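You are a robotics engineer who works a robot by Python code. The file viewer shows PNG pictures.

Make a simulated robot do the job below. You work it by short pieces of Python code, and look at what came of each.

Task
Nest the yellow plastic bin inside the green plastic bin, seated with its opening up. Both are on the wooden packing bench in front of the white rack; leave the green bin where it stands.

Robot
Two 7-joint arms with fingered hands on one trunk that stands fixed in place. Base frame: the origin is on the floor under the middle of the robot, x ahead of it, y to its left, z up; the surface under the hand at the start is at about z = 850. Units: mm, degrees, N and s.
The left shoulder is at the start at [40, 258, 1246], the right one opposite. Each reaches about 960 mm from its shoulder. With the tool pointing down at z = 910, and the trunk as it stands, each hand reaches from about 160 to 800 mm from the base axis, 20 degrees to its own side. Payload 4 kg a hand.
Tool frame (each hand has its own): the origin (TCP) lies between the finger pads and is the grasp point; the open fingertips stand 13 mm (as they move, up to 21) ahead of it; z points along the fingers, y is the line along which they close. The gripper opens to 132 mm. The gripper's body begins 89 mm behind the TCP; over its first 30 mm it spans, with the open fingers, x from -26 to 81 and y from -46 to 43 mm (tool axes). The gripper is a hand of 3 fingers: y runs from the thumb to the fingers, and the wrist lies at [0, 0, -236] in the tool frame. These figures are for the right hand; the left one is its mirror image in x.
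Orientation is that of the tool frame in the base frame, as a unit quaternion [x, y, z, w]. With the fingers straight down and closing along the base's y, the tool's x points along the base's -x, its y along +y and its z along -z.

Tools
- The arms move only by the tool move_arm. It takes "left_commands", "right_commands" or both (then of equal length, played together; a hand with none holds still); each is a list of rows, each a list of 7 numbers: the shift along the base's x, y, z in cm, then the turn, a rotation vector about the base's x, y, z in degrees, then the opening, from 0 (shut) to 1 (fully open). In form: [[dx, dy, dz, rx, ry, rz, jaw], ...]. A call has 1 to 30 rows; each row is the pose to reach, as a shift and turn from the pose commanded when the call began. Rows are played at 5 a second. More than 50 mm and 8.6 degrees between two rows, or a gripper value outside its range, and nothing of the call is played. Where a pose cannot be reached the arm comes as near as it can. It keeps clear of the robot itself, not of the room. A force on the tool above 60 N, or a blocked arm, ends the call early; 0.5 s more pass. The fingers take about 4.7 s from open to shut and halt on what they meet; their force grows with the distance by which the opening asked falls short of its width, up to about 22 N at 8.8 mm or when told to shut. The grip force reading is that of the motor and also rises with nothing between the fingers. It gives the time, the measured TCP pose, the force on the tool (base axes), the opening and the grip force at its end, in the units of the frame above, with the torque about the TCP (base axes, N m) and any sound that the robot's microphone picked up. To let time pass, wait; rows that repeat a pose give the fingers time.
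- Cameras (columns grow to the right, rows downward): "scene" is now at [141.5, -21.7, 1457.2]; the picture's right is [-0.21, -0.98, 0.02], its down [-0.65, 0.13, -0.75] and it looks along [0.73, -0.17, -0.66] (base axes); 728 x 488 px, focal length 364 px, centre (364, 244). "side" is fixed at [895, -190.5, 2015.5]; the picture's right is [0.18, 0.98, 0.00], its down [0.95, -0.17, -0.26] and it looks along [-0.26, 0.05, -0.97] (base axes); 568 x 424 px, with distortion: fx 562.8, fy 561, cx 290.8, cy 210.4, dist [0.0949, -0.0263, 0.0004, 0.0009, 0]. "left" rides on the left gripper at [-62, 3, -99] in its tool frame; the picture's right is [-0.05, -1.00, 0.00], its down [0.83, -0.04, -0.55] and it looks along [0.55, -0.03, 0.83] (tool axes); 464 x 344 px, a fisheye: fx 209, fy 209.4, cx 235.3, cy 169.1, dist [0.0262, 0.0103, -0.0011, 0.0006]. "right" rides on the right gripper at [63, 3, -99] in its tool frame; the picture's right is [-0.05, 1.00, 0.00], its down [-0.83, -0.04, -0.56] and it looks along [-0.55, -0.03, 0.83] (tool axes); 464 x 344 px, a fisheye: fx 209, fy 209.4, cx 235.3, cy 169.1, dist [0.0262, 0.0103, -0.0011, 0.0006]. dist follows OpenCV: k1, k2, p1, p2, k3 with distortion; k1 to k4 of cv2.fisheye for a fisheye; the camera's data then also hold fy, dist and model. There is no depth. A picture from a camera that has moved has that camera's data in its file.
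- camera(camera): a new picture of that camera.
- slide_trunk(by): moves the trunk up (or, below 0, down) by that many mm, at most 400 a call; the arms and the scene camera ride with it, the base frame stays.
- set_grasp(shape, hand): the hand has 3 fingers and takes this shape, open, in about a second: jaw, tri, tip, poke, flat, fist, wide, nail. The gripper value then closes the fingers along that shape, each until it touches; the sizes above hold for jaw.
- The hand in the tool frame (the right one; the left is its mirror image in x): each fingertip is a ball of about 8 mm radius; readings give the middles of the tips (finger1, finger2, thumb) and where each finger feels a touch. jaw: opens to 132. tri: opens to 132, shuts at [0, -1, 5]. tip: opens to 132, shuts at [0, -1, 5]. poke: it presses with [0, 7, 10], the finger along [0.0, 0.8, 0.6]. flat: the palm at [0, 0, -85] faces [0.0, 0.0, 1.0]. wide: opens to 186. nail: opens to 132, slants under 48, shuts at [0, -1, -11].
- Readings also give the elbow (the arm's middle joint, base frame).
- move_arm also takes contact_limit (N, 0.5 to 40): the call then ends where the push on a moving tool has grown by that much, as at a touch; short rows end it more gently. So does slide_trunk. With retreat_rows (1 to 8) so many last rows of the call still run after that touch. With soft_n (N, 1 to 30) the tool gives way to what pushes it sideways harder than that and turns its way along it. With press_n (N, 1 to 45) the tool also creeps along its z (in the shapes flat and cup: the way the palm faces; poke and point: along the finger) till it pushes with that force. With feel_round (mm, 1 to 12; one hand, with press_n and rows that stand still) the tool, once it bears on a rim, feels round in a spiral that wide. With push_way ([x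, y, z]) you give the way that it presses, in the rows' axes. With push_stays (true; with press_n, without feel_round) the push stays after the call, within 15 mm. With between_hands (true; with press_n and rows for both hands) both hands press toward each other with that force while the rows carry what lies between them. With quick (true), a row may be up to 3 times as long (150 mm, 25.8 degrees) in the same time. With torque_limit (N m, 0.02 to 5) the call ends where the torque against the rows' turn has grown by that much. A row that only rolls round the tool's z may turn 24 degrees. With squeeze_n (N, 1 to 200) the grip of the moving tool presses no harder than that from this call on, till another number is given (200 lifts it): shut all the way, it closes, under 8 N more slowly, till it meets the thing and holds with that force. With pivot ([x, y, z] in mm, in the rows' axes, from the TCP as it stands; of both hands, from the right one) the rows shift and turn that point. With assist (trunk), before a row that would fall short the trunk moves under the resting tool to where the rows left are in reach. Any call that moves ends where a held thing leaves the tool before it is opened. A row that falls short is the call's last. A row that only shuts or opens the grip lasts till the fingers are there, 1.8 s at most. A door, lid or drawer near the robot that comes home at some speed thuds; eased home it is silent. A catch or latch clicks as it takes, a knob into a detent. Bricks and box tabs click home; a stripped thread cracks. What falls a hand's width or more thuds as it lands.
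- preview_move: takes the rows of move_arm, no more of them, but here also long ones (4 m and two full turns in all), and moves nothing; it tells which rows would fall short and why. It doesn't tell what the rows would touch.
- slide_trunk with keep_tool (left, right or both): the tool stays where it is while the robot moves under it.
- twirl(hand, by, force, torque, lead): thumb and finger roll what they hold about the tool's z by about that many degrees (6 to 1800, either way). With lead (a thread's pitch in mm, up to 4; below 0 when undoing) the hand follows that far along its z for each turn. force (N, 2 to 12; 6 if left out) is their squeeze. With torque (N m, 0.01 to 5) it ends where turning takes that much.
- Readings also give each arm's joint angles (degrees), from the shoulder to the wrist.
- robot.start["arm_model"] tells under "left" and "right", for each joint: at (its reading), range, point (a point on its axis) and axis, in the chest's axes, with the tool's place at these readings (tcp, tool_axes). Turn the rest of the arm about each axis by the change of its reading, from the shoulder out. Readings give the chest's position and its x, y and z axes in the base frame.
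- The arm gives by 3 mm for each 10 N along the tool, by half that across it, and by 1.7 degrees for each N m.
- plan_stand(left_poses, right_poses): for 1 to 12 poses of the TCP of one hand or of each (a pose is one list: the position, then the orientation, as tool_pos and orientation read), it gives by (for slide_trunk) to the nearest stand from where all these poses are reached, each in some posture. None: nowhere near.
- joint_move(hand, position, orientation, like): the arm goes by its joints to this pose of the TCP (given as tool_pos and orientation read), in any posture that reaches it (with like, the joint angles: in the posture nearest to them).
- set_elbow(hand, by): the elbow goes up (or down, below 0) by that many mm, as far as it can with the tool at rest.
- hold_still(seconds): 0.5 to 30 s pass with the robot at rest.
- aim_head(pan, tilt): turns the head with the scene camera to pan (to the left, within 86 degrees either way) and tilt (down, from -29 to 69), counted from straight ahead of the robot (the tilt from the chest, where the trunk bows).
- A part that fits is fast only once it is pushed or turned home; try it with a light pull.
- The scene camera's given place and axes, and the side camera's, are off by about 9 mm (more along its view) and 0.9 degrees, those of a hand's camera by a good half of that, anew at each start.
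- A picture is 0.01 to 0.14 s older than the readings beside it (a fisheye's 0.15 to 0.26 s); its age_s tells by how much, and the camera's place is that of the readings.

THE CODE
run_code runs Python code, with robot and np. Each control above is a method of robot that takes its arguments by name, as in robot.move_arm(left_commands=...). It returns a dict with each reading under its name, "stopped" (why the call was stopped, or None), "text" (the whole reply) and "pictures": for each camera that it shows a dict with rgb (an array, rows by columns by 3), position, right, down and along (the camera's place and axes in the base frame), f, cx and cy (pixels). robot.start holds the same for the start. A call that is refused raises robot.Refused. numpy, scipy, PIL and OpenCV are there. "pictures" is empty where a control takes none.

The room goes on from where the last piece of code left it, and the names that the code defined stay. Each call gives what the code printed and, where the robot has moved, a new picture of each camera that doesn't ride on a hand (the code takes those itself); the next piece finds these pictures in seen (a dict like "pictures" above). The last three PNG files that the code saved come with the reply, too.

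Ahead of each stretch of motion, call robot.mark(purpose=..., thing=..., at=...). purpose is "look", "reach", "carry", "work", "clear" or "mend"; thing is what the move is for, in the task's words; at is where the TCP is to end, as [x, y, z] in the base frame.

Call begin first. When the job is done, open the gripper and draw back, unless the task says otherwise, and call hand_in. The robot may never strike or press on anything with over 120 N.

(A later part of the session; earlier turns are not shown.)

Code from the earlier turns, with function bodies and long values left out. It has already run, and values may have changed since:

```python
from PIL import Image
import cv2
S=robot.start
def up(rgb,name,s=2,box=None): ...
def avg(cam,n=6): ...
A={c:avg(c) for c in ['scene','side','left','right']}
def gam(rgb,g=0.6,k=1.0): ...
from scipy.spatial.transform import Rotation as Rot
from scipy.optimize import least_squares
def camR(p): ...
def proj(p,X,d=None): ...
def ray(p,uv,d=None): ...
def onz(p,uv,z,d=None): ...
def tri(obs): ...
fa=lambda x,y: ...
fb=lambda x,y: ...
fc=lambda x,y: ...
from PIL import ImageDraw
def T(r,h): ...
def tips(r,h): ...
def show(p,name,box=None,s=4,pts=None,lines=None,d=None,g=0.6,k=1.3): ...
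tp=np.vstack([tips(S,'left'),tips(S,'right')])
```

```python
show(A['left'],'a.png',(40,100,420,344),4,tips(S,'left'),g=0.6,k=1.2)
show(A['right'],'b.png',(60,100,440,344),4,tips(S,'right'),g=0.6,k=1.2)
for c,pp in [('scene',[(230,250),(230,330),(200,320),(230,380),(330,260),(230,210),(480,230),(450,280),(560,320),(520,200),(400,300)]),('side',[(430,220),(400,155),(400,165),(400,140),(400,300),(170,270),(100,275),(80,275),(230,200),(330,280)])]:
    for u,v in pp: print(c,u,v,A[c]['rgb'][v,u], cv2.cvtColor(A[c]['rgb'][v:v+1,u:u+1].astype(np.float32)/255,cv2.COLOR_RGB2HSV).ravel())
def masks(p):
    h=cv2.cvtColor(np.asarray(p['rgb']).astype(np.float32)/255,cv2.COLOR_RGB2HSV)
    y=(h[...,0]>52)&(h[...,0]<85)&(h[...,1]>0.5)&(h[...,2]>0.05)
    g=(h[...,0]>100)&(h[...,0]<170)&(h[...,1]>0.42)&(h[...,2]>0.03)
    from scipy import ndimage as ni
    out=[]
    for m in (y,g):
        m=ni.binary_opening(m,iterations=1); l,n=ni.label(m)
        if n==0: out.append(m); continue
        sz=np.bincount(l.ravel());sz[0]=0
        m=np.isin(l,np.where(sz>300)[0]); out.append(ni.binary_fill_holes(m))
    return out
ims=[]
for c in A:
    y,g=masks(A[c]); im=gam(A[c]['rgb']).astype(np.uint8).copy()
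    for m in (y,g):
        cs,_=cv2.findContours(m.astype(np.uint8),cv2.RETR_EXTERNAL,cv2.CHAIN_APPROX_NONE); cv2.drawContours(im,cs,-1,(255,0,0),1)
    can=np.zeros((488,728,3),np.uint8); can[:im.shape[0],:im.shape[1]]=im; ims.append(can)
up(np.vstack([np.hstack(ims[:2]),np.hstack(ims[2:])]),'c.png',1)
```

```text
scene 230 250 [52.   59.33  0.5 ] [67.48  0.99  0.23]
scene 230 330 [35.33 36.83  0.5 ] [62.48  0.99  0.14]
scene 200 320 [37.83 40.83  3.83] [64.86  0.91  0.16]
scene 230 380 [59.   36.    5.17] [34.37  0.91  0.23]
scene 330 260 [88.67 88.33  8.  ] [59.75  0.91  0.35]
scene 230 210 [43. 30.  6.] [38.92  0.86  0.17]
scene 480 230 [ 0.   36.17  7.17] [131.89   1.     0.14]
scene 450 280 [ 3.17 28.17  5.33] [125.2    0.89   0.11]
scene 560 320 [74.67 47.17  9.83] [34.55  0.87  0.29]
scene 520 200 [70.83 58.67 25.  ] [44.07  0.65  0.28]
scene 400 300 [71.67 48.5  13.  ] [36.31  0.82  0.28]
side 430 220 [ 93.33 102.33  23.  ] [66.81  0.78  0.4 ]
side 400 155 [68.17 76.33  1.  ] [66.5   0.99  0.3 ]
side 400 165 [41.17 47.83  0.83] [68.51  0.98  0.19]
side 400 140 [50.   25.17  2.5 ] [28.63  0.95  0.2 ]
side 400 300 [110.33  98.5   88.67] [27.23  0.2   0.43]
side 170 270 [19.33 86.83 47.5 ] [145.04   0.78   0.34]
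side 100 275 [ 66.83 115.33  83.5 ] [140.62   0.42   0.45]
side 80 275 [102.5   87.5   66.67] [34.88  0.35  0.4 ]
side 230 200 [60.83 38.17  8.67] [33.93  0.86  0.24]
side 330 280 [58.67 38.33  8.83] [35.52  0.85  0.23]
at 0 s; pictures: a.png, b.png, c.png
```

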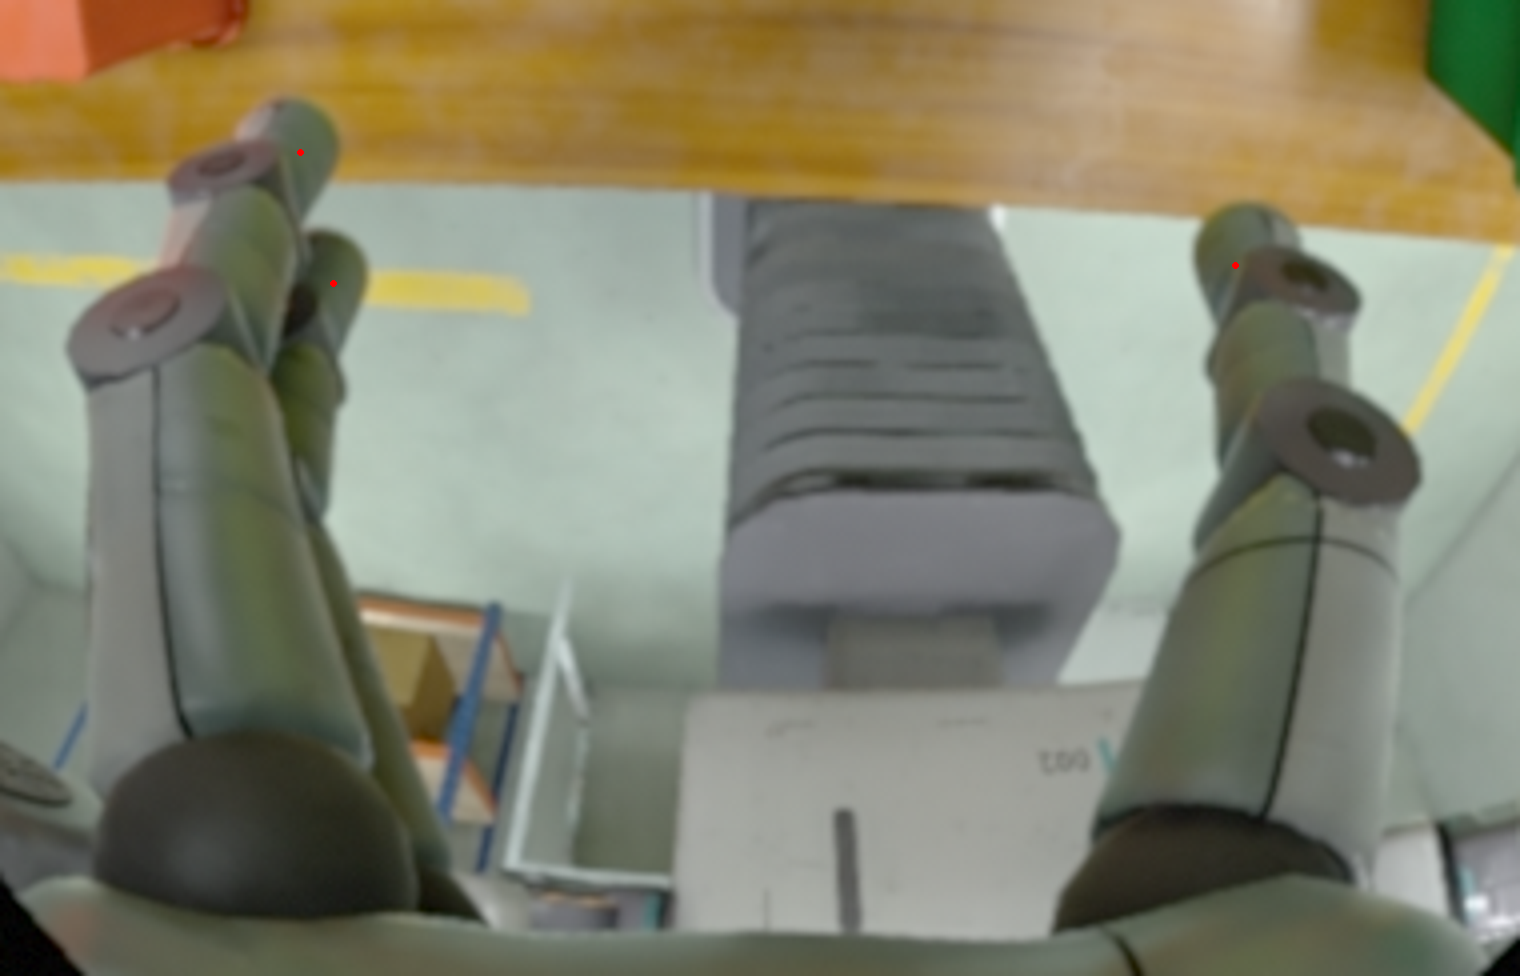

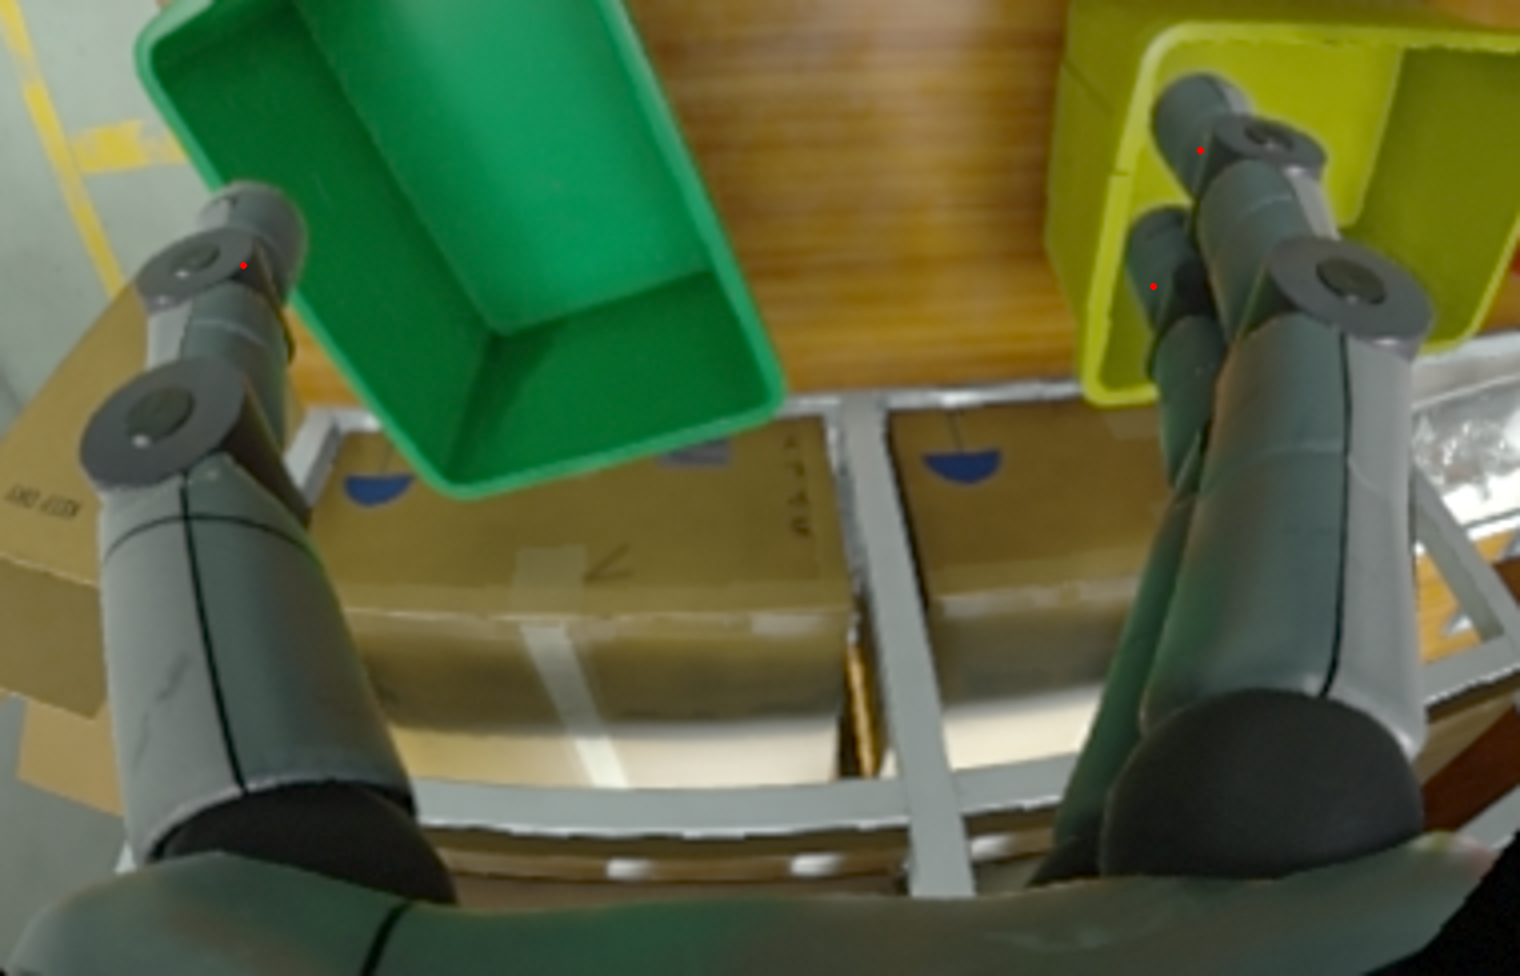

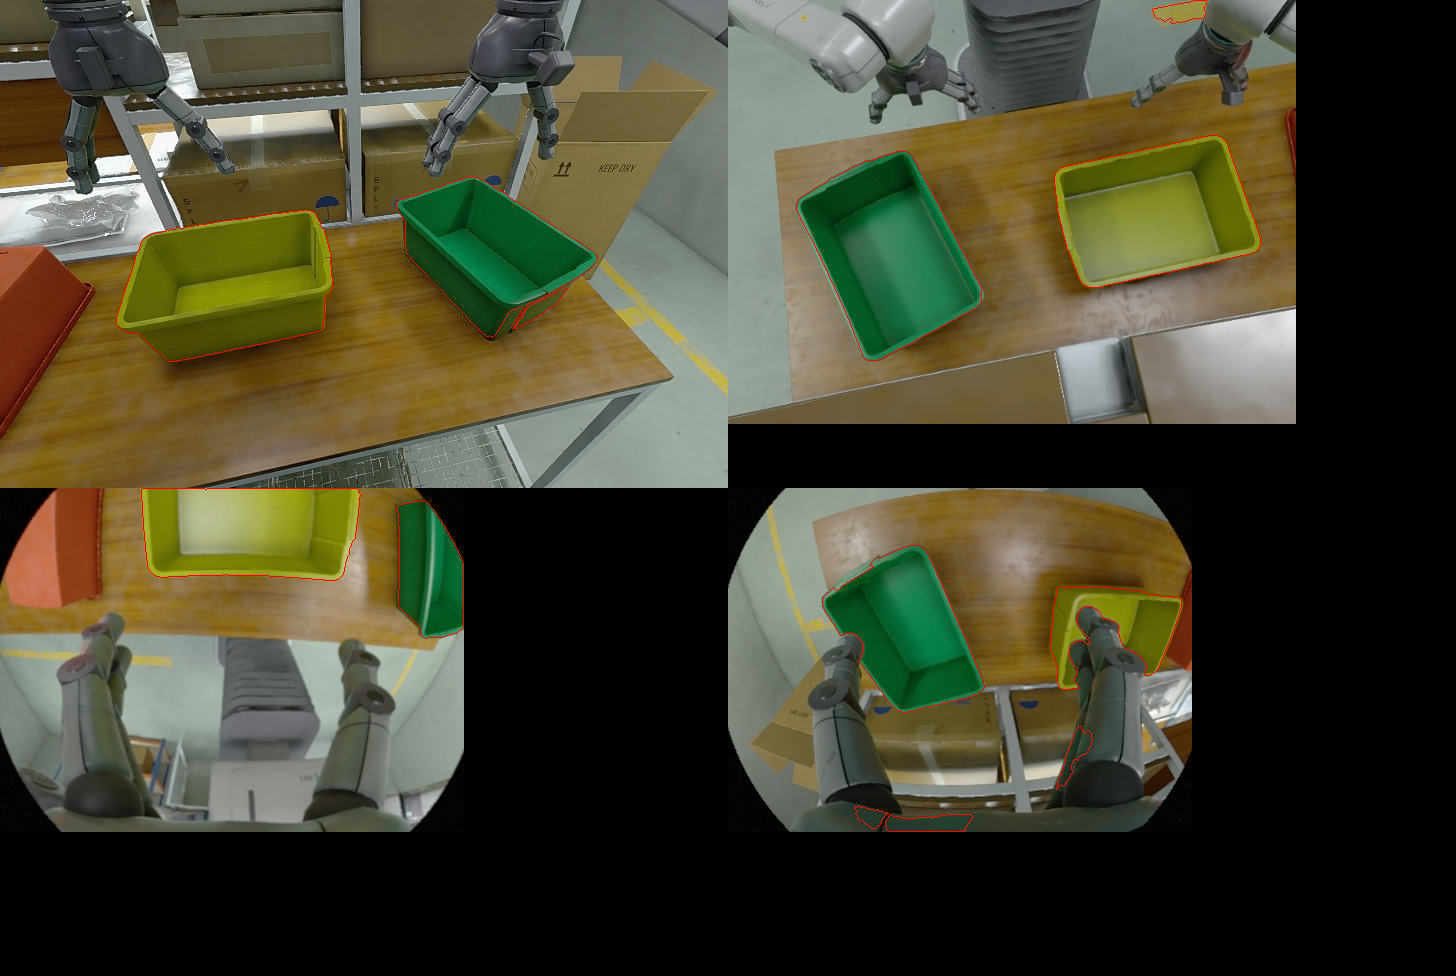

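```python
from scipy.spatial import ConvexHull
from scipy import ndimage as ni
def ring(a,b,r,z,bow=0,n=7):
    # bin frame: +x toward the tab end
    pts=[]
    for (sx,sy,a0) in [(1,1,0),(-1,1,90),(-1,-1,180),(1,-1,270)]:
        for t in np.radians(np.linspace(a0,a0+90,n)): pts.append([sx*(a-r)+r*np.cos(t),sy*(b-r)+r*np.sin(t),z])
    for y in np.linspace(-(b-r),b-r,9)[1:-1]: pts.append([a,y,z])
    pts=np.array(pts); m=pts[:,0]>0; pts[m,0]+=bow*(1-(pts[m,1]/b)**2)
    return pts
def model(g):
    a,b,r,H,lip,bow,ab,bb,rb,au,bu,bowb=g
    return [np.vstack([ring(a-1,b-1,r,H,bow),ring(a,b,r,H-lip,bow)]),np.vstack([ring(ab,bb,rb,1,bowb),ring(au,bu,rb,H-lip,bow)])]
def norm_uv(p,uv):
    o,v=ray(p,uv); return v@camR(p).T
def campose(p,d):
    Rm=camR(p); pos=np.array(p['position'],float)+Rm.T@d[:3]; return pos,Rot.from_rotvec(np.radians(d[3:6])).as_matrix()@Rm
def sil_res(p,d,vc,parts):
    pos,Rm=campose(p,d); m=vc.mean(0); m/=np.linalg.norm(m)
    e1=np.cross([0,1,0],m);e1/=np.linalg.norm(e1);B=np.array([e1,np.cross(m,e1),m])
    q=vc@B.T; w=q[:,2]; q=q[:,:2]/q[:,2:]; ds=[]
    for X in parts:
        c=(X-pos)@Rm.T@B.T; c=c[:,:2]/np.maximum(c[:,2:],1); E=ConvexHull(c).equations
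        ds.append((q@E[:,:2].T+E[:,2]).max(1))
    return np.min(ds,0)*p['f']*w
def contour(p,which,keep=None,step=3):
    m=masks(p)[which]; rgb=np.asarray(p['rgb'],float)
    cs,_=cv2.findContours(m.astype(np.uint8),cv2.RETR_EXTERNAL,cv2.CHAIN_APPROX_NONE); c=max(cs,key=cv2.contourArea)[:,0].astype(float)
    sm=ni.gaussian_filter1d(c,2,axis=0,mode='wrap'); t=np.roll(sm,-1,0)-np.roll(sm,1,0); nrm=np.c_[t[:,1],-t[:,0]]; nrm/=np.linalg.norm(nrm,axis=1)[:,None]+1e-9
    out=[]; ss=np.linspace(-2.5,2.5,21); im=np.sqrt(rgb+4)
    for x,n in zip(sm[::step],nrm[::step]):
        if x[0]<3 or x[1]<3 or x[0]>m.shape[1]-4 or x[1]>m.shape[0]-4: continue
        P=x+ss[:,None]*n; pr=np.array([ni.map_coordinates(im[...,k],P.T[::-1],order=1) for k in range(3)]).T
        gr=np.linalg.norm(np.gradient(pr,axis=0),axis=1)**2; y=x+n*(gr@ss/gr.sum())
        if keep is None or keep(*y): out.append(y)
    return np.array(out)
keep={('scene',0):None,('scene',1):lambda u,v:not(u>492 and v>272),('side',0):None,('side',1):None,('left',0):None,('left',1):lambda u,v:(u<420 and v>18) or (v>130 and u<455),
('right',0):lambda u,v:(u<343 or v<113 or (u>425)),('right',1):lambda u,v:not(u<145 and 138<v<180) and not(95<u<175 and v<108)}
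C={k:contour(A[k[0]],k[1],f) for k,f in keep.items()}
VC={k:norm_uv(A[k[0]],c) for k,c in C.items()}
tl,tr=tips(S,'left'),tips(S,'right')
mk=lambda x0,y0,s:(lambda x,y:(x0+x/s-.5,y0+y/s-.5))
g1,g2,g3,g4,g5=mk(40,60,7),mk(400,40,7),mk(120,30,4),mk(40,100,4),mk(60,100,4)
known=[('scene',tl[1],g1(310,885)),('scene',tl[0],g1(370,815)),('scene',tl[2],g1(1300,750)),('scene',tr[0],g2(250,910)),('scene',tr[1],g2(200,845)),('scene',tr[2],g2(1018,790)),
('side',tr[2],g3(110,355)),('side',tr[1],g3(510,318)),('side',tl[2],g3(1152,291)),
('left',tl[0],g4(292,143)),('left',tl[1],g4(326,271)),('left',tl[2],g4(1245,252)),('right',tr[0],g5(1199,119)),('right',tr[1],g5(1169,248)),('right',tr[2],g5(254,231))]
cams=['scene','side','left','right']
tcorner={'scene':(673.3,377.8),'side':(46.5,150.5),'right':(70+60/4-.5,20+54/4-.5),'left':(100+1335/4-.5,650/4-.5)}
def unpack(x): return x[:12],x[12:15],x[15:18],x[18],{c:x[19+6*i:25+6*i] for i,c in enumerate(cams)},x[43:45]
def place(parts,ps,z): 
    Rz=Rot.from_euler('z',ps[2],degrees=True); return [Rz.apply(X)+[ps[0],ps[1],z] for X in parts]
def res(x):
    g,py,pg,zt,D,tc=unpack(x); M=model(g); W=[place(M,py,zt),place(M,pg,zt)]; r=[]
    for (c,w),vc in VC.items(): r.append(sil_res(A[c],D[c],vc,W[w])/1.0)
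    for c,X,uv in known: r.append((proj(A[c],X,D[c])[0]-uv)/1.2)
    for c,uv in tcorner.items(): r.append((proj(A[c],[tc[0],tc[1],zt],D[c])[0]-uv)/0.7)
    for c in cams:
        k=1 if c in('scene','side') else .55
        r.append(D[c]/(k*np.array([5,5,8,.55,.55,.55])))
    r.append([(zt-850)/5]); r.append((g-x0[:12])/20)
    return np.concatenate(r)
x0=np.r_[168,117,20,145,15,10,140,92,12,158,107,8, 664,108,-88, 651,-395,197, 850, np.zeros(24),350,-639]
sol=least_squares(res,x0,loss='soft_l1',f_scale=1.5,diff_step=None,x_scale='jac')
G,PY,PG,ZT,D,tc=unpack(sol.x); sd=np.sqrt(np.diag(np.linalg.inv(sol.jac.T@sol.jac)))
print(G,PY,PG,ZT,D,tc,sep='\n'); print(sd[:19]); print(np.sqrt(np.mean(sol.fun**2)))
def wire(parts):
    L=[]
    for X in parts:
        n=len(X)//2
        for Y in (X[:n],X[n:]):
            Y=np.vstack([Y,Y[:1]]); L.append(np.vstack([np.linspace(Y[i],Y[i+1],8) for i in range(n)]))
    return L
Ls=wire(place(model(G),PY,ZT))+wire(place(model(G),PG,ZT))
show(A['scene'],'a.png',(100,160,620,380),3,lines=Ls,d=D['scene']);show(A['side'],'b.png',(50,120,550,380),3,lines=Ls,d=D['side']);show(A['right'],'c.png',(60,20,464,240),3.5,lines=Ls,d=D['right'],k=1)
```

```text
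[167.11 118.38  20.7  146.07  13.35  15.12 148.78  93.84  15.96 160.35 105.29   2.17]
[658.77 119.35 -87.55]
[ 651.5  -384.46  198.21]
848.8788451619891
{'scene': array([ 4.47,  7.  ,  0.62, -0.14,  1.31, -0.38]), 'side': array([  8.32, -11.95,  -3.68,   0.38,   0.23,   0.15]), 'left': array([ 0.2 ,  1.  ,  3.15,  0.07,  0.04, -0.24]), 'right': array([-1.85,  4.84, -1.68,  0.32, -0.15,  0.16])}
[ 351.07 -629.19]
[0.51 0.35 0.99 1.16 1.39 0.73 1.88 0.7  3.56 1.87 3.35 2.49 0.89 0.73 0.15 1.13 0.98 0.16 1.68]
1.3207000186201046
at 0 s; pictures: a.png, b.png, c.png
```

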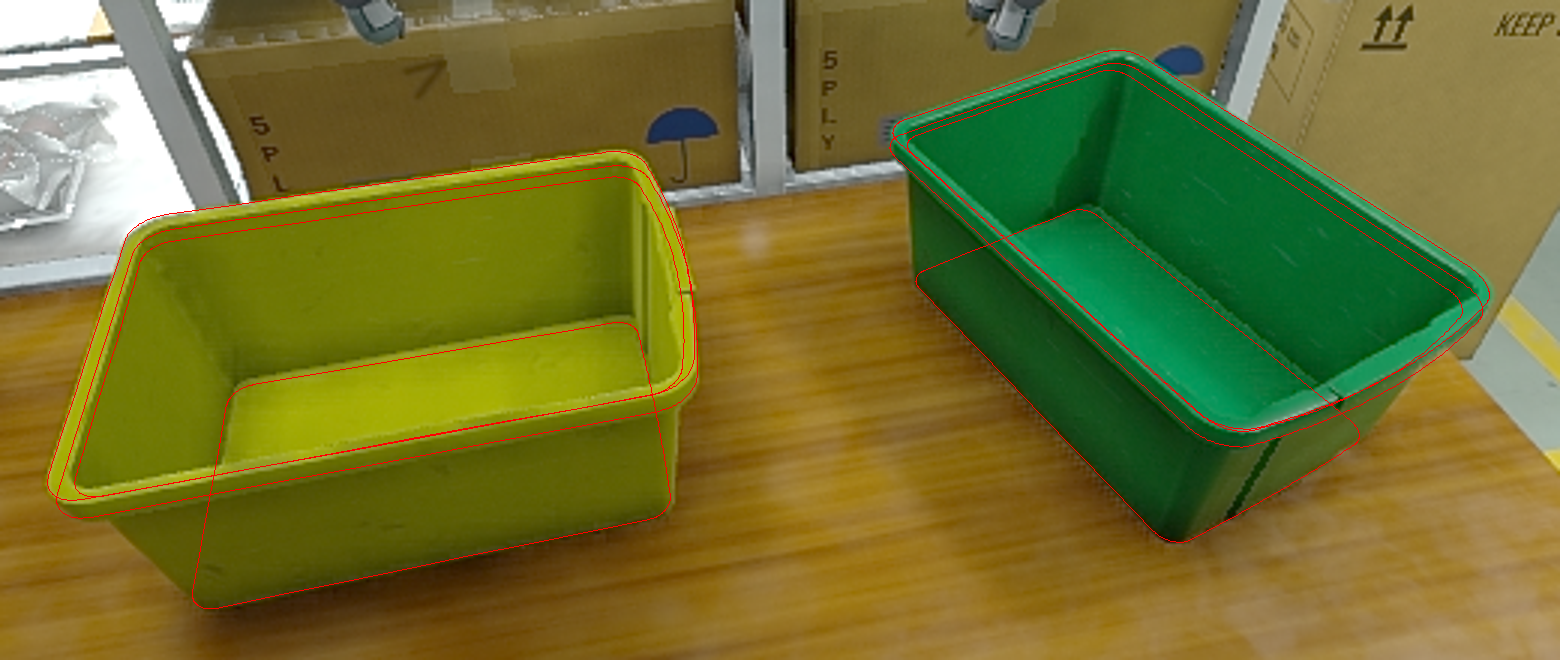

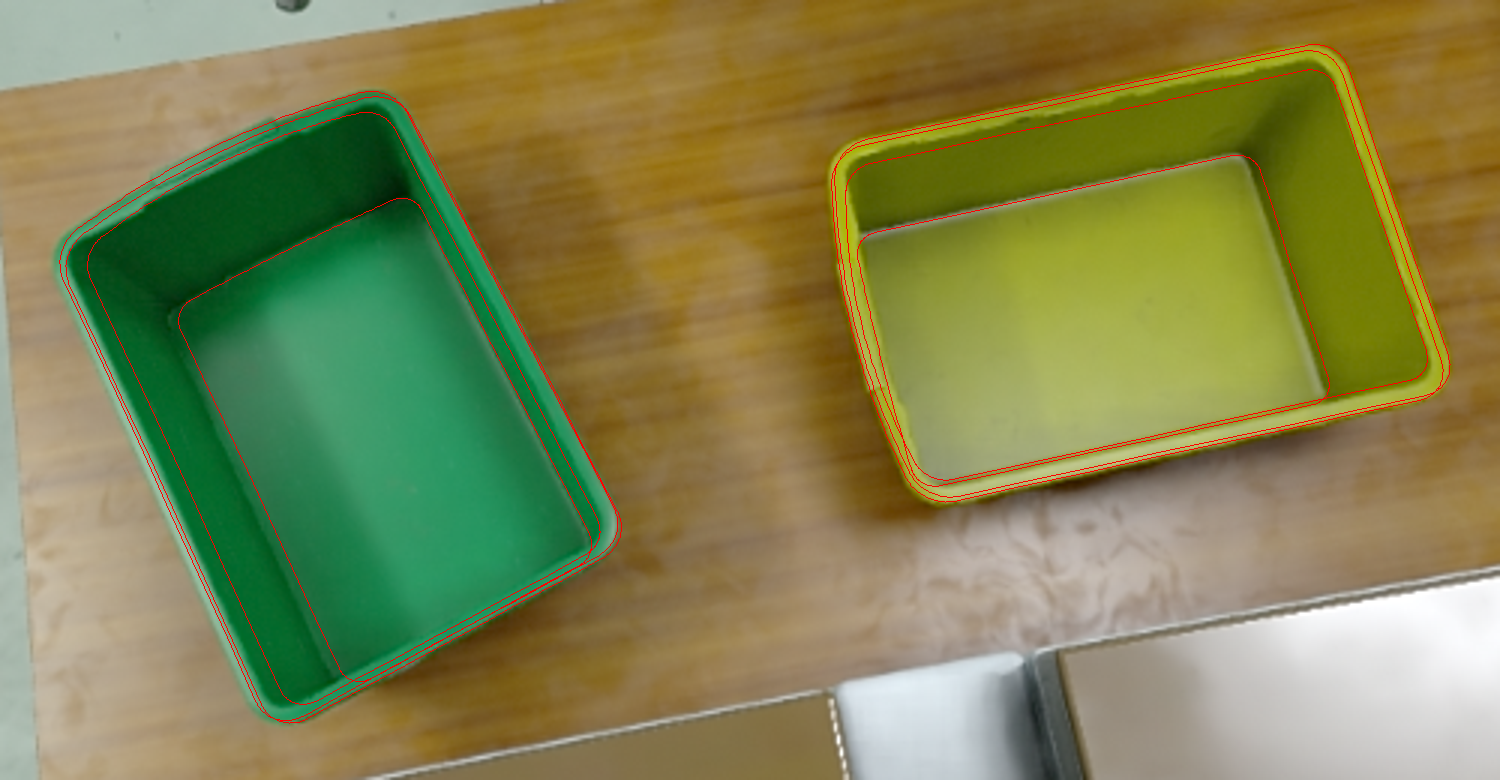

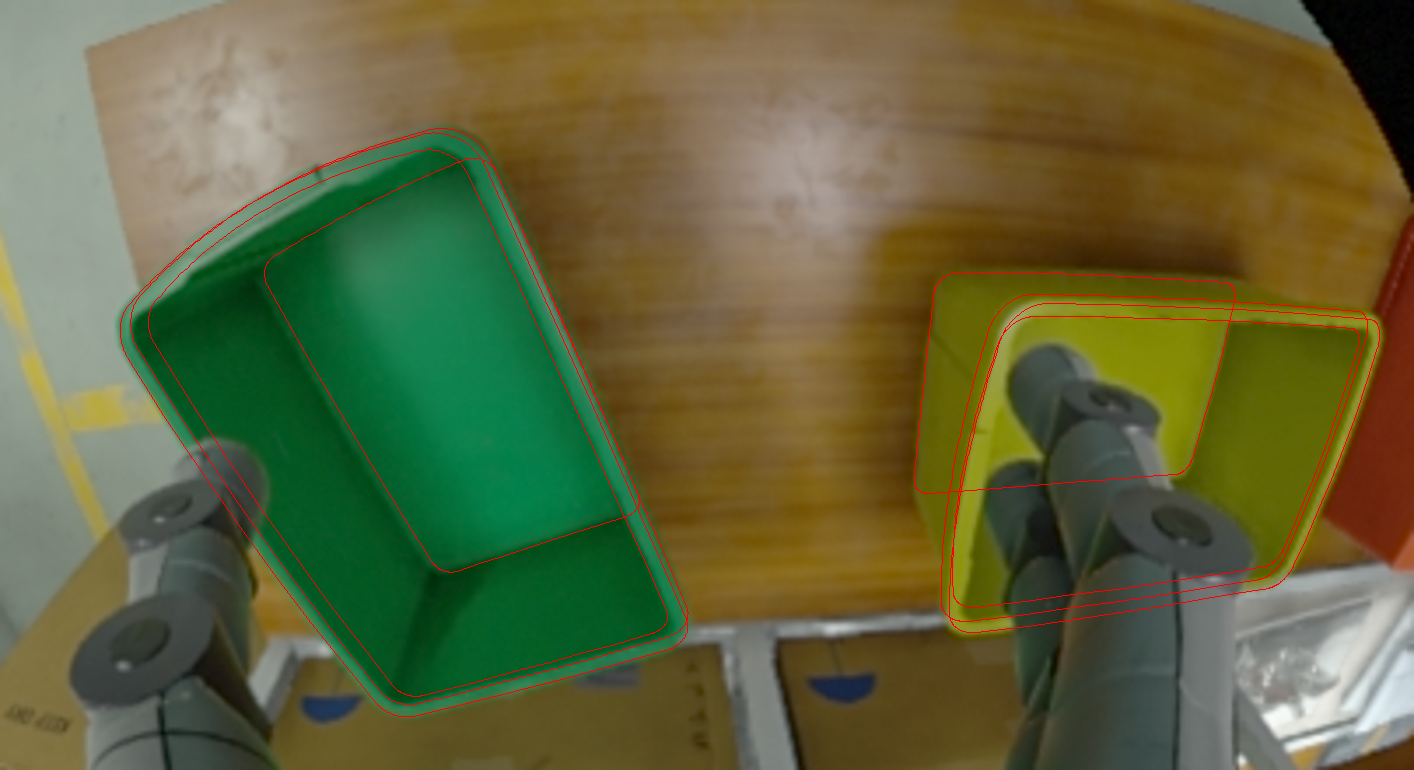

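```python
def ontool(p,uv,r,h,xt,d):
    o,v=ray(p,uv,d); P,q=T(r,h); o=q.inv().apply(o-P); v=q.inv().apply(v)[0]; return o+v*(xt-o[0])/v[0]
for n,uv,xt in [('PIP',g1(212,585),23),('DIP',g1(245,795),22),('tPIP',g1(1090,490),12),('tDIP',g1(1237,665),11)]: print('L',n,ontool(A['scene'],uv,S,'left',xt,D['scene']))
for n,uv,xt in [('PIP',g2(412,616),23),('DIP',g2(310,815),22),('tPIP',g2(1058,536),12),('tDIP',g2(1062,705),11)]: print('R',n,ontool(A['scene'],uv,S,'right',xt,D['scene']))
for n,uv,xt in [('MCP',g5(1262,830),12),('PIP',g5(1350,288),23),('DIP',g5(1270,143),22),('tPIP',g5(160,420),12),('tDIP',g5(197,265),11)]: print('Rc',n,ontool(A['right'],uv,S,'right',xt,D['right']))
def tri2(obs):
    M=np.zeros((3,3));b=np.zeros(3);rs=[]
    for p,uv,d in obs:
        o,v=ray(p,uv,d);v=v[0];Q=np.eye(3)-np.outer(v,v);M+=Q;b+=Q@o;rs.append((o,Q))
    X=np.linalg.solve(M,b); return X,[round(float(np.linalg.norm(Q@(X-o))),1) for o,Q in rs]
print('rack cross',tri2([(A['scene'],(354,101),D['scene']),(A['right'],g5(928,798),D['right'])]))
print('umbrella',tri2([(A['scene'],(327,202),D['scene']),(A['right'],g5(962,466),D['right'])]))
print('table far edge',onz(A['scene'],[(360,227),(100,257)],ZT,D['scene']))
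# rim section from the left camera
f=mk(100,0,4)
print(onz(A['left'],[f(560,348),f(560,327),f(700,352),f(700,329)],ZT+G[3]-1,D['left']))
def ori(yaw_y,lean=0):
    # tool y along the azimuth yaw_y, z down, then leaned about tool x
    y=np.array([np.cos(np.radians(yaw_y)),np.sin(np.radians(yaw_y)),0]); z=np.array([0,0,-1.])
    return Rot.from_matrix(np.c_[np.cross(y,z),y,z])*Rot.from_euler('x',lean,degrees=True)
def binpt(ps,x,y,z): return Rot.from_euler('z',ps[2],degrees=True).apply([x,y,z])+[ps[0],ps[1],ZT]
print(binpt(PY,0,-112,130),binpt(PG,0,-112,150),binpt(PY,0,112,130),binpt(PG,0,112,150))
pose=lambda p,q:list(map(float,p))+list(map(float,q.as_quat()))
print(robot.plan_stand(right_poses=[pose(binpt(PY,0,-112,130),ori(PY[2]+90)),pose(binpt(PG,0,-112,330),ori(PG[2]+90)),pose(binpt(PG,0,-112,150),ori(PG[2]+90))])['text'])
print(robot.plan_stand(left_poses=[pose(binpt(PY,0,-112,130),ori(PY[2]+90)),pose(binpt(PG,0,-112,330),ori(PG[2]+90)),pose(binpt(PG,0,-112,150),ori(PG[2]+90))],right_poses=[pose(binpt(PY,0,112,130),ori(PY[2]+90)),pose(binpt(PG,0,112,330),ori(PG[2]+90)),pose(binpt(PG,0,112,150),ori(PG[2]+90))])['text'])
```

```text
L PIP [ 23.    58.71 -49.75]
L DIP [ 22.    70.45 -16.83]
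L tPIP [ 12.   -57.99 -48.66]
L tDIP [ 11.   -71.42 -17.67]
R PIP [ 23.    60.34 -50.5 ]
R DIP [ 22.    71.3  -18.12]
R tPIP [ 12.   -55.31 -49.53]
R tDIP [ 11.   -68.16 -18.87]
Rc MCP [ 12.    30.5  -90.86]
Rc PIP [ 23.    54.63 -53.97]
Rc DIP [ 22.    66.21 -23.2 ]
Rc tPIP [ 12.   -53.59 -52.62]
Rc tDIP [ 11.   -66.08 -23.05]
rack cross (array([ 896.49, -159.07, 1176.19]), [1.2, 1.2])
umbrella (array([902.96, -86.37, 925.17]), [0.2, 0.2])
table far edge [[ 881.26 -166.44  848.88]
 [ 893.15  471.3   848.88]]
[[541.09 125.67 993.95]
 [549.88 126.18 993.95]
 [543.79  68.03 993.95]
 [553.48  69.15 993.95]]
[546.88 114.55 978.88] [ 616.5  -278.06  998.88] [770.67 124.14 978.88] [ 686.49 -490.85  998.88]
by: 0.0
by: None
at 0 s; pictures: scene, side
```

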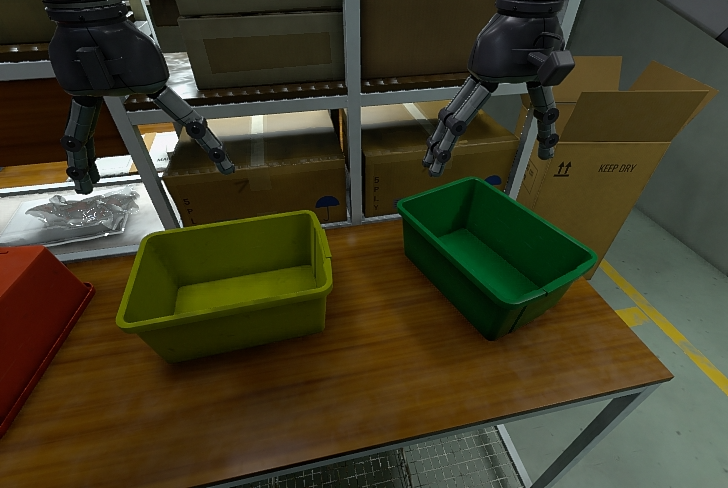

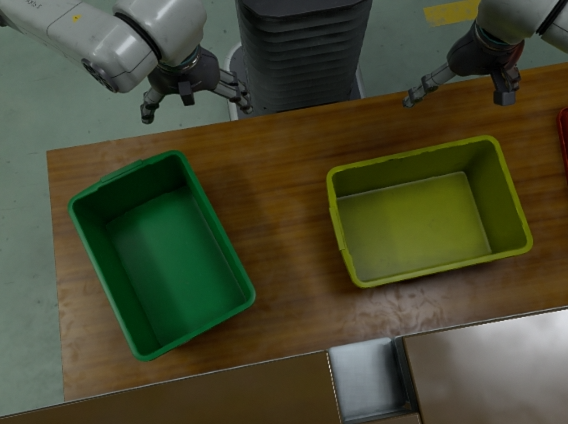

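```python
cmd={h:T(S,h) for h in('left','right')}
def rows_of(h,path):
    p0,q0=cmd[h]
    return [[*map(float,(np.array(p)-p0)/10),*map(float,(q*q0.inv()).as_rotvec(degrees=True)),float(j)] for p,q,j in path]
ss=lambda t:np.clip(t,0,1)**2*(3-2*np.clip(t,0,1))
def slerp(a,b,t): return Rot.from_rotvec((b*a.inv()).as_rotvec()*t)*a
def bez(P,t):
    P=[np.array(p,float) for p in P]
    while len(P)>1: P=[a+(b-a)*t for a,b in zip(P,P[1:])]
    return P[0]
def steps(rows):
    r=np.vstack([np.zeros(7),rows]); return np.linalg.norm(np.diff(r[:,:3],axis=0),axis=1).max()*10,np.linalg.norm(np.diff(r[:,3:6],axis=0),axis=1).max()
qg=ori(PY[2]-90,15); pg=binpt(PY,3,-111,127); pre=pg-qg.apply([0,0,70]); print(pg,pre)
n=20; p0,q0=cmd['right']; l0,lq=cmd['left']; lend=np.array([490,420,1245.])
pr=[(bez([p0,[510,-60,1235],pre-qg.apply([0,0,110]),pre],ss(t)),slerp(q0,qg,ss(t/0.95)),1-(1-0.36)*min(1,t/0.85)) for t in np.arange(1,n+1)/n]
pl=[(l0+(lend-l0)*ss(t/0.6),lq,1) for t in np.arange(1,n+1)/n]
rr,rl=rows_of('right',pr),rows_of('left',pl); print(steps(rr),steps(rl))
print(robot.preview_move(left_commands=rl,right_commands=rr)['text'])
qe=ori(PG[2]-90,15); pe=binpt(PG,3,-111,127)
full=[pr[9],pr[-1],(pg,qg,.3),(pg+[-20,0,200],qg,0),(pe+[0,0,200],qe,0),(pe+[0,0,20],qe,0)]
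print(robot.preview_move(left_commands=rows_of('left',[pl[9]]+[pl[-1]]*5),right_commands=rows_of('right',full))['text'])
```

```text
[548.   111.6  975.88] [ 529.9   110.82 1043.49]
(np.float64(36.4959845307113), np.float64(7.377108684102753)) (np.float64(36.13232593585756), np.float64(0.0))
every row is in reach
left fingertips at the last pose, as now bent (base frame): [[501.0, 494.0, 1242.0], [477.0, 494.0, 1242.0], [489.0, 345.0, 1243.0]]
right fingertips at the last pose, as now bent (base frame): [[459.0, 97.0, 1021.0], [458.0, 121.0, 1021.0], [602.0, 115.0, 1060.0]]
every row is in reach
left fingertips at the last pose, as now bent (base frame): [[501.0, 494.0, 1242.0], [477.0, 494.0, 1242.0], [489.0, 345.0, 1243.0]]
right fingertips at the last pose, as now bent (base frame): [[579.0, -216.0, 973.0], [602.0, -208.0, 973.0], [636.0, -349.0, 1013.0]]
at 0 s; pictures: scene, side
```

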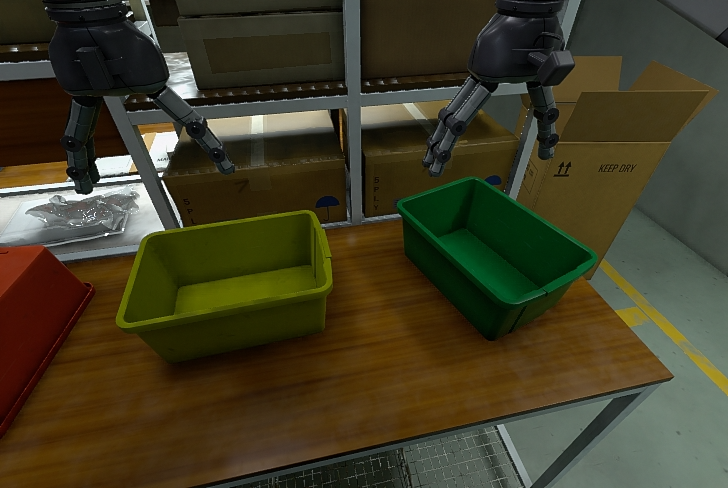

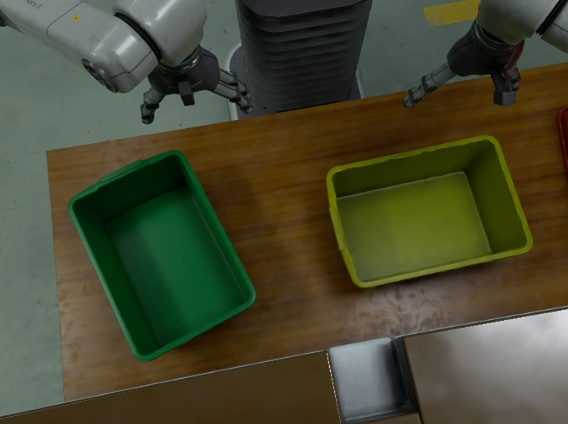

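```python
robot.mark(purpose='reach',thing='yellow plastic bin',at=[float(v) for v in pg])
r=robot.move_arm(left_commands=rl,right_commands=rr); print(r['text'])
cmd['right']=pr[-1][:2]; cmd['left']=pl[-1][:2]
r_pre=r
B={c:avg(c,4) for c in ['scene','side','right']}
show(B['right'],'a.png',None,3.2,tips(r,'right'),lines=wire(place(model(G),PY,ZT)),d=D['right'],k=1)
show(B['right'],'b.png',(130,90,350,300),6,k=1.1)
```

```text
time: 5.1
left_tool_pos: [487.5, 420.0, 1248.2]
left_orientation: [-0.001, 1.0, 0.0, -0.001]
left_wrist_force: [-0.2, -0.5, -0.2]
left_moment: [0.0, -0.03, -0.02]
left_opening: 132.0
left_grasp_force: 0.0
left_shape: jaw
left_fingertips: [[-11.9, 73.6, 5.0], [12.1, 73.5, 4.7], [0.0, -75.2, 4.0]]
left_joint angles: [124.2, 67.7, -92.2, 85.1, -80.7, 115.4, -70.6]
left_elbow: [180.8, 560.2, 1320.1]
right_tool_pos: [529.1, 111.5, 1044.2]
right_orientation: [0.715, -0.687, 0.09, -0.093]
right_wrist_force: [-0.1, 0.7, -0.7]
right_moment: [-0.02, 0.02, 0.03]
right_opening: 47.2
right_grasp_force: 0.1
right_shape: jaw
right_fingertips: [[11.9, 32.3, 4.7], [-12.0, 32.1, 5.3], [-0.1, -32.4, 4.7]]
right_joint angles: [105.9, 4.8, -96.8, 77.2, -92.5, 81.5, 70.5]
right_elbow: [376.1, -257.6, 1304.8]
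left joints allow a turn about the tool's z of: [100.0, -240.0]
right joints allow a turn about the tool's z of: [100.0, -240.0]
trunk travel left (down, up): [-275.0, 186.0]
chest position: [3.7, 3.8, 1249.5]
chest axes: [[0.9956, -0.0002, -0.0933], [0.0, 1.0, -0.002], [0.0933, 0.002, 0.9956]]
head pan, tilt: [-12.3, 36.0]
at 5 s; pictures: scene, side, a.png, b.png
```

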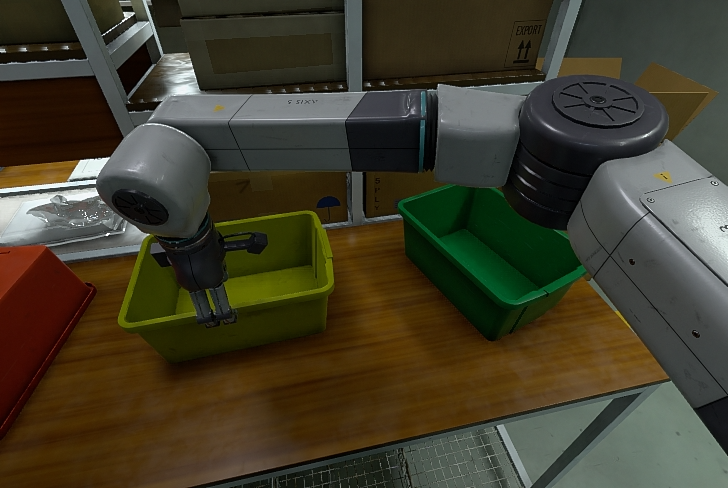

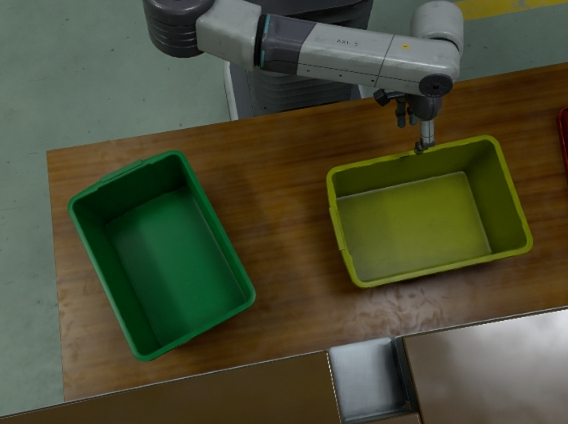

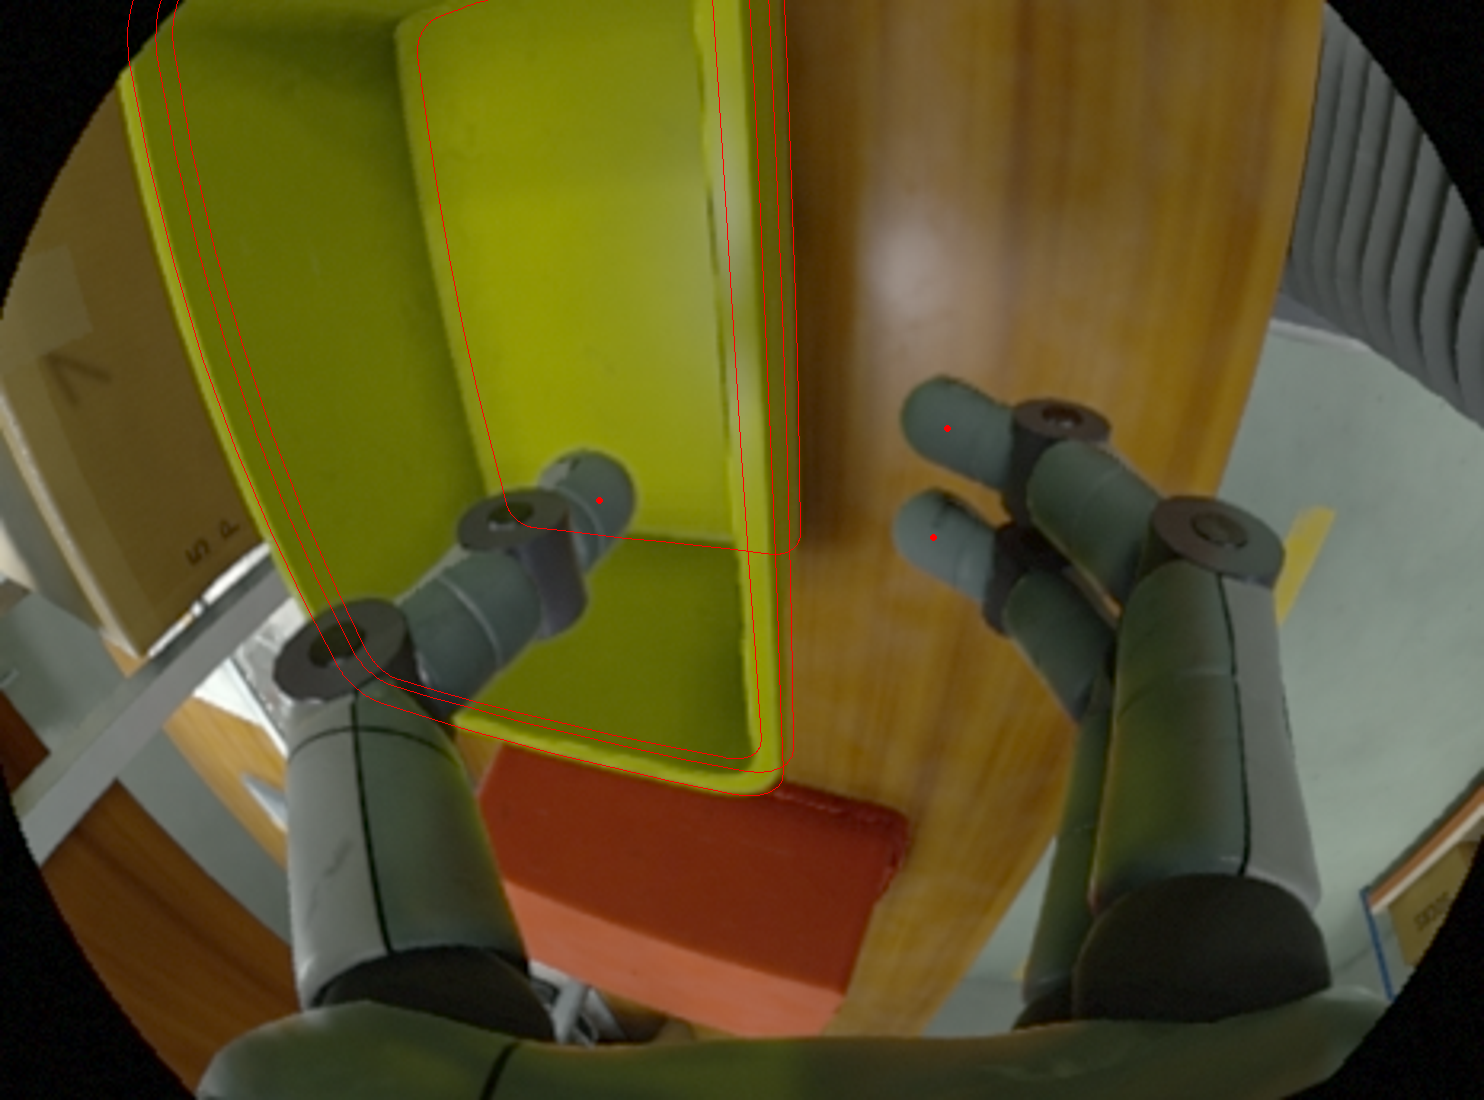

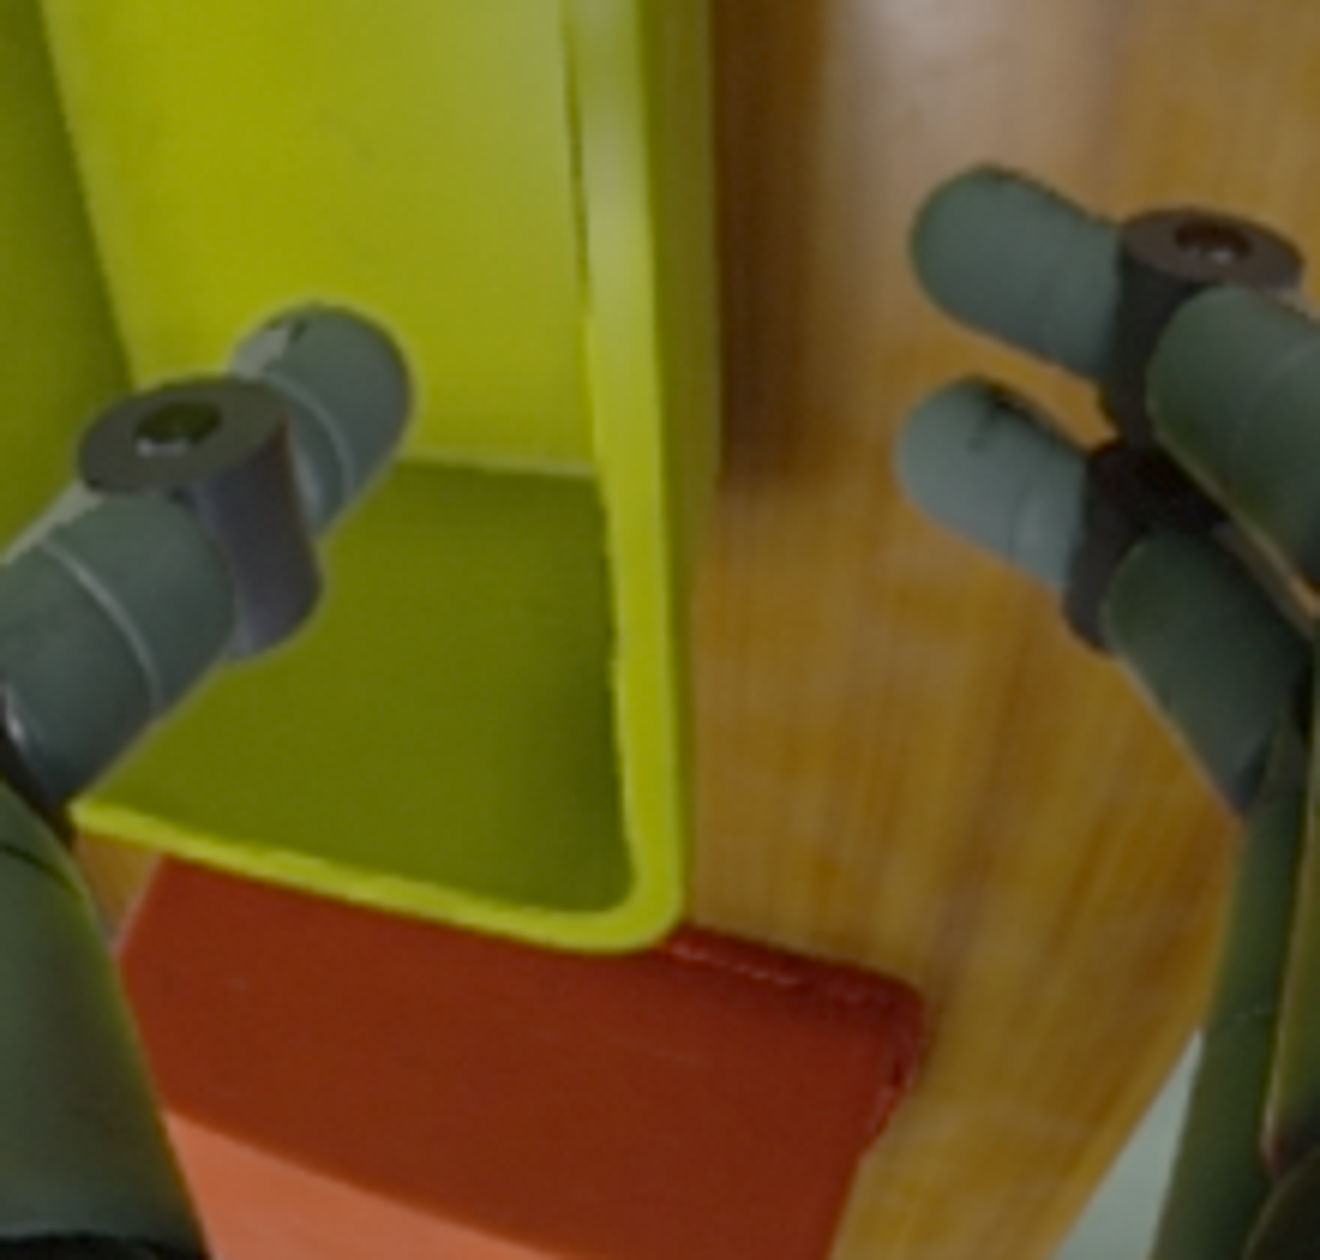

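```python
f=mk(0,0,3.2)
for n,uv,xt in [('PIP',f(1218,532),23),('DIP',f(1062,417),22),('tip',f(943,419),12),('tPIP',f(340,643),12),('tDIP',f(512,515),11),('ttip',f(588,496),0)]: print('Rc',n,ontool(B['right'],uv,r,'right',xt,D['right']))
print('rim inner top',onz(B['right'],[f(703,100),f(718,300),f(733,500),f(742,660)],ZT+G[3]-1,D['right']))
print('rim outer top',onz(B['right'],[f(745,100),f(758,300),f(768,500),f(777,660)],ZT+G[3]-2,D['right']))
print('lip lower',onz(B['right'],[f(760,100),f(772,300),f(779,500),f(786,660)],ZT+G[3]-14,D['right']))
show(B['right'],'b.png',(195,0,275,130),9,k=1.4,g=1)
```

```text
Rc PIP [ 23.    51.82 -47.62]
Rc DIP [ 22.    45.4  -13.34]
Rc tip [12.   32.42  8.67]
Rc tPIP [ 12.   -55.03 -48.67]
Rc tDIP [ 11.   -40.28 -17.85]
Rc ttip [  0.   -35.07   6.42]
rim inner top [[556.51  41.09 993.95]
 [554.27  87.88 993.95]
 [551.9  142.91 993.95]
 [550.59 203.19 993.95]]
rim outer top [[547.3   41.4  992.95]
 [544.75  87.66 992.95]
 [542.31 142.11 992.95]
 [539.12 201.36 992.95]]
lip lower [[547.04  40.85 980.95]
 [544.25  90.5  980.95]
 [541.97 149.01 980.95]
 [538.61 212.7  980.95]]
at 5 s; pictures: b.png
```

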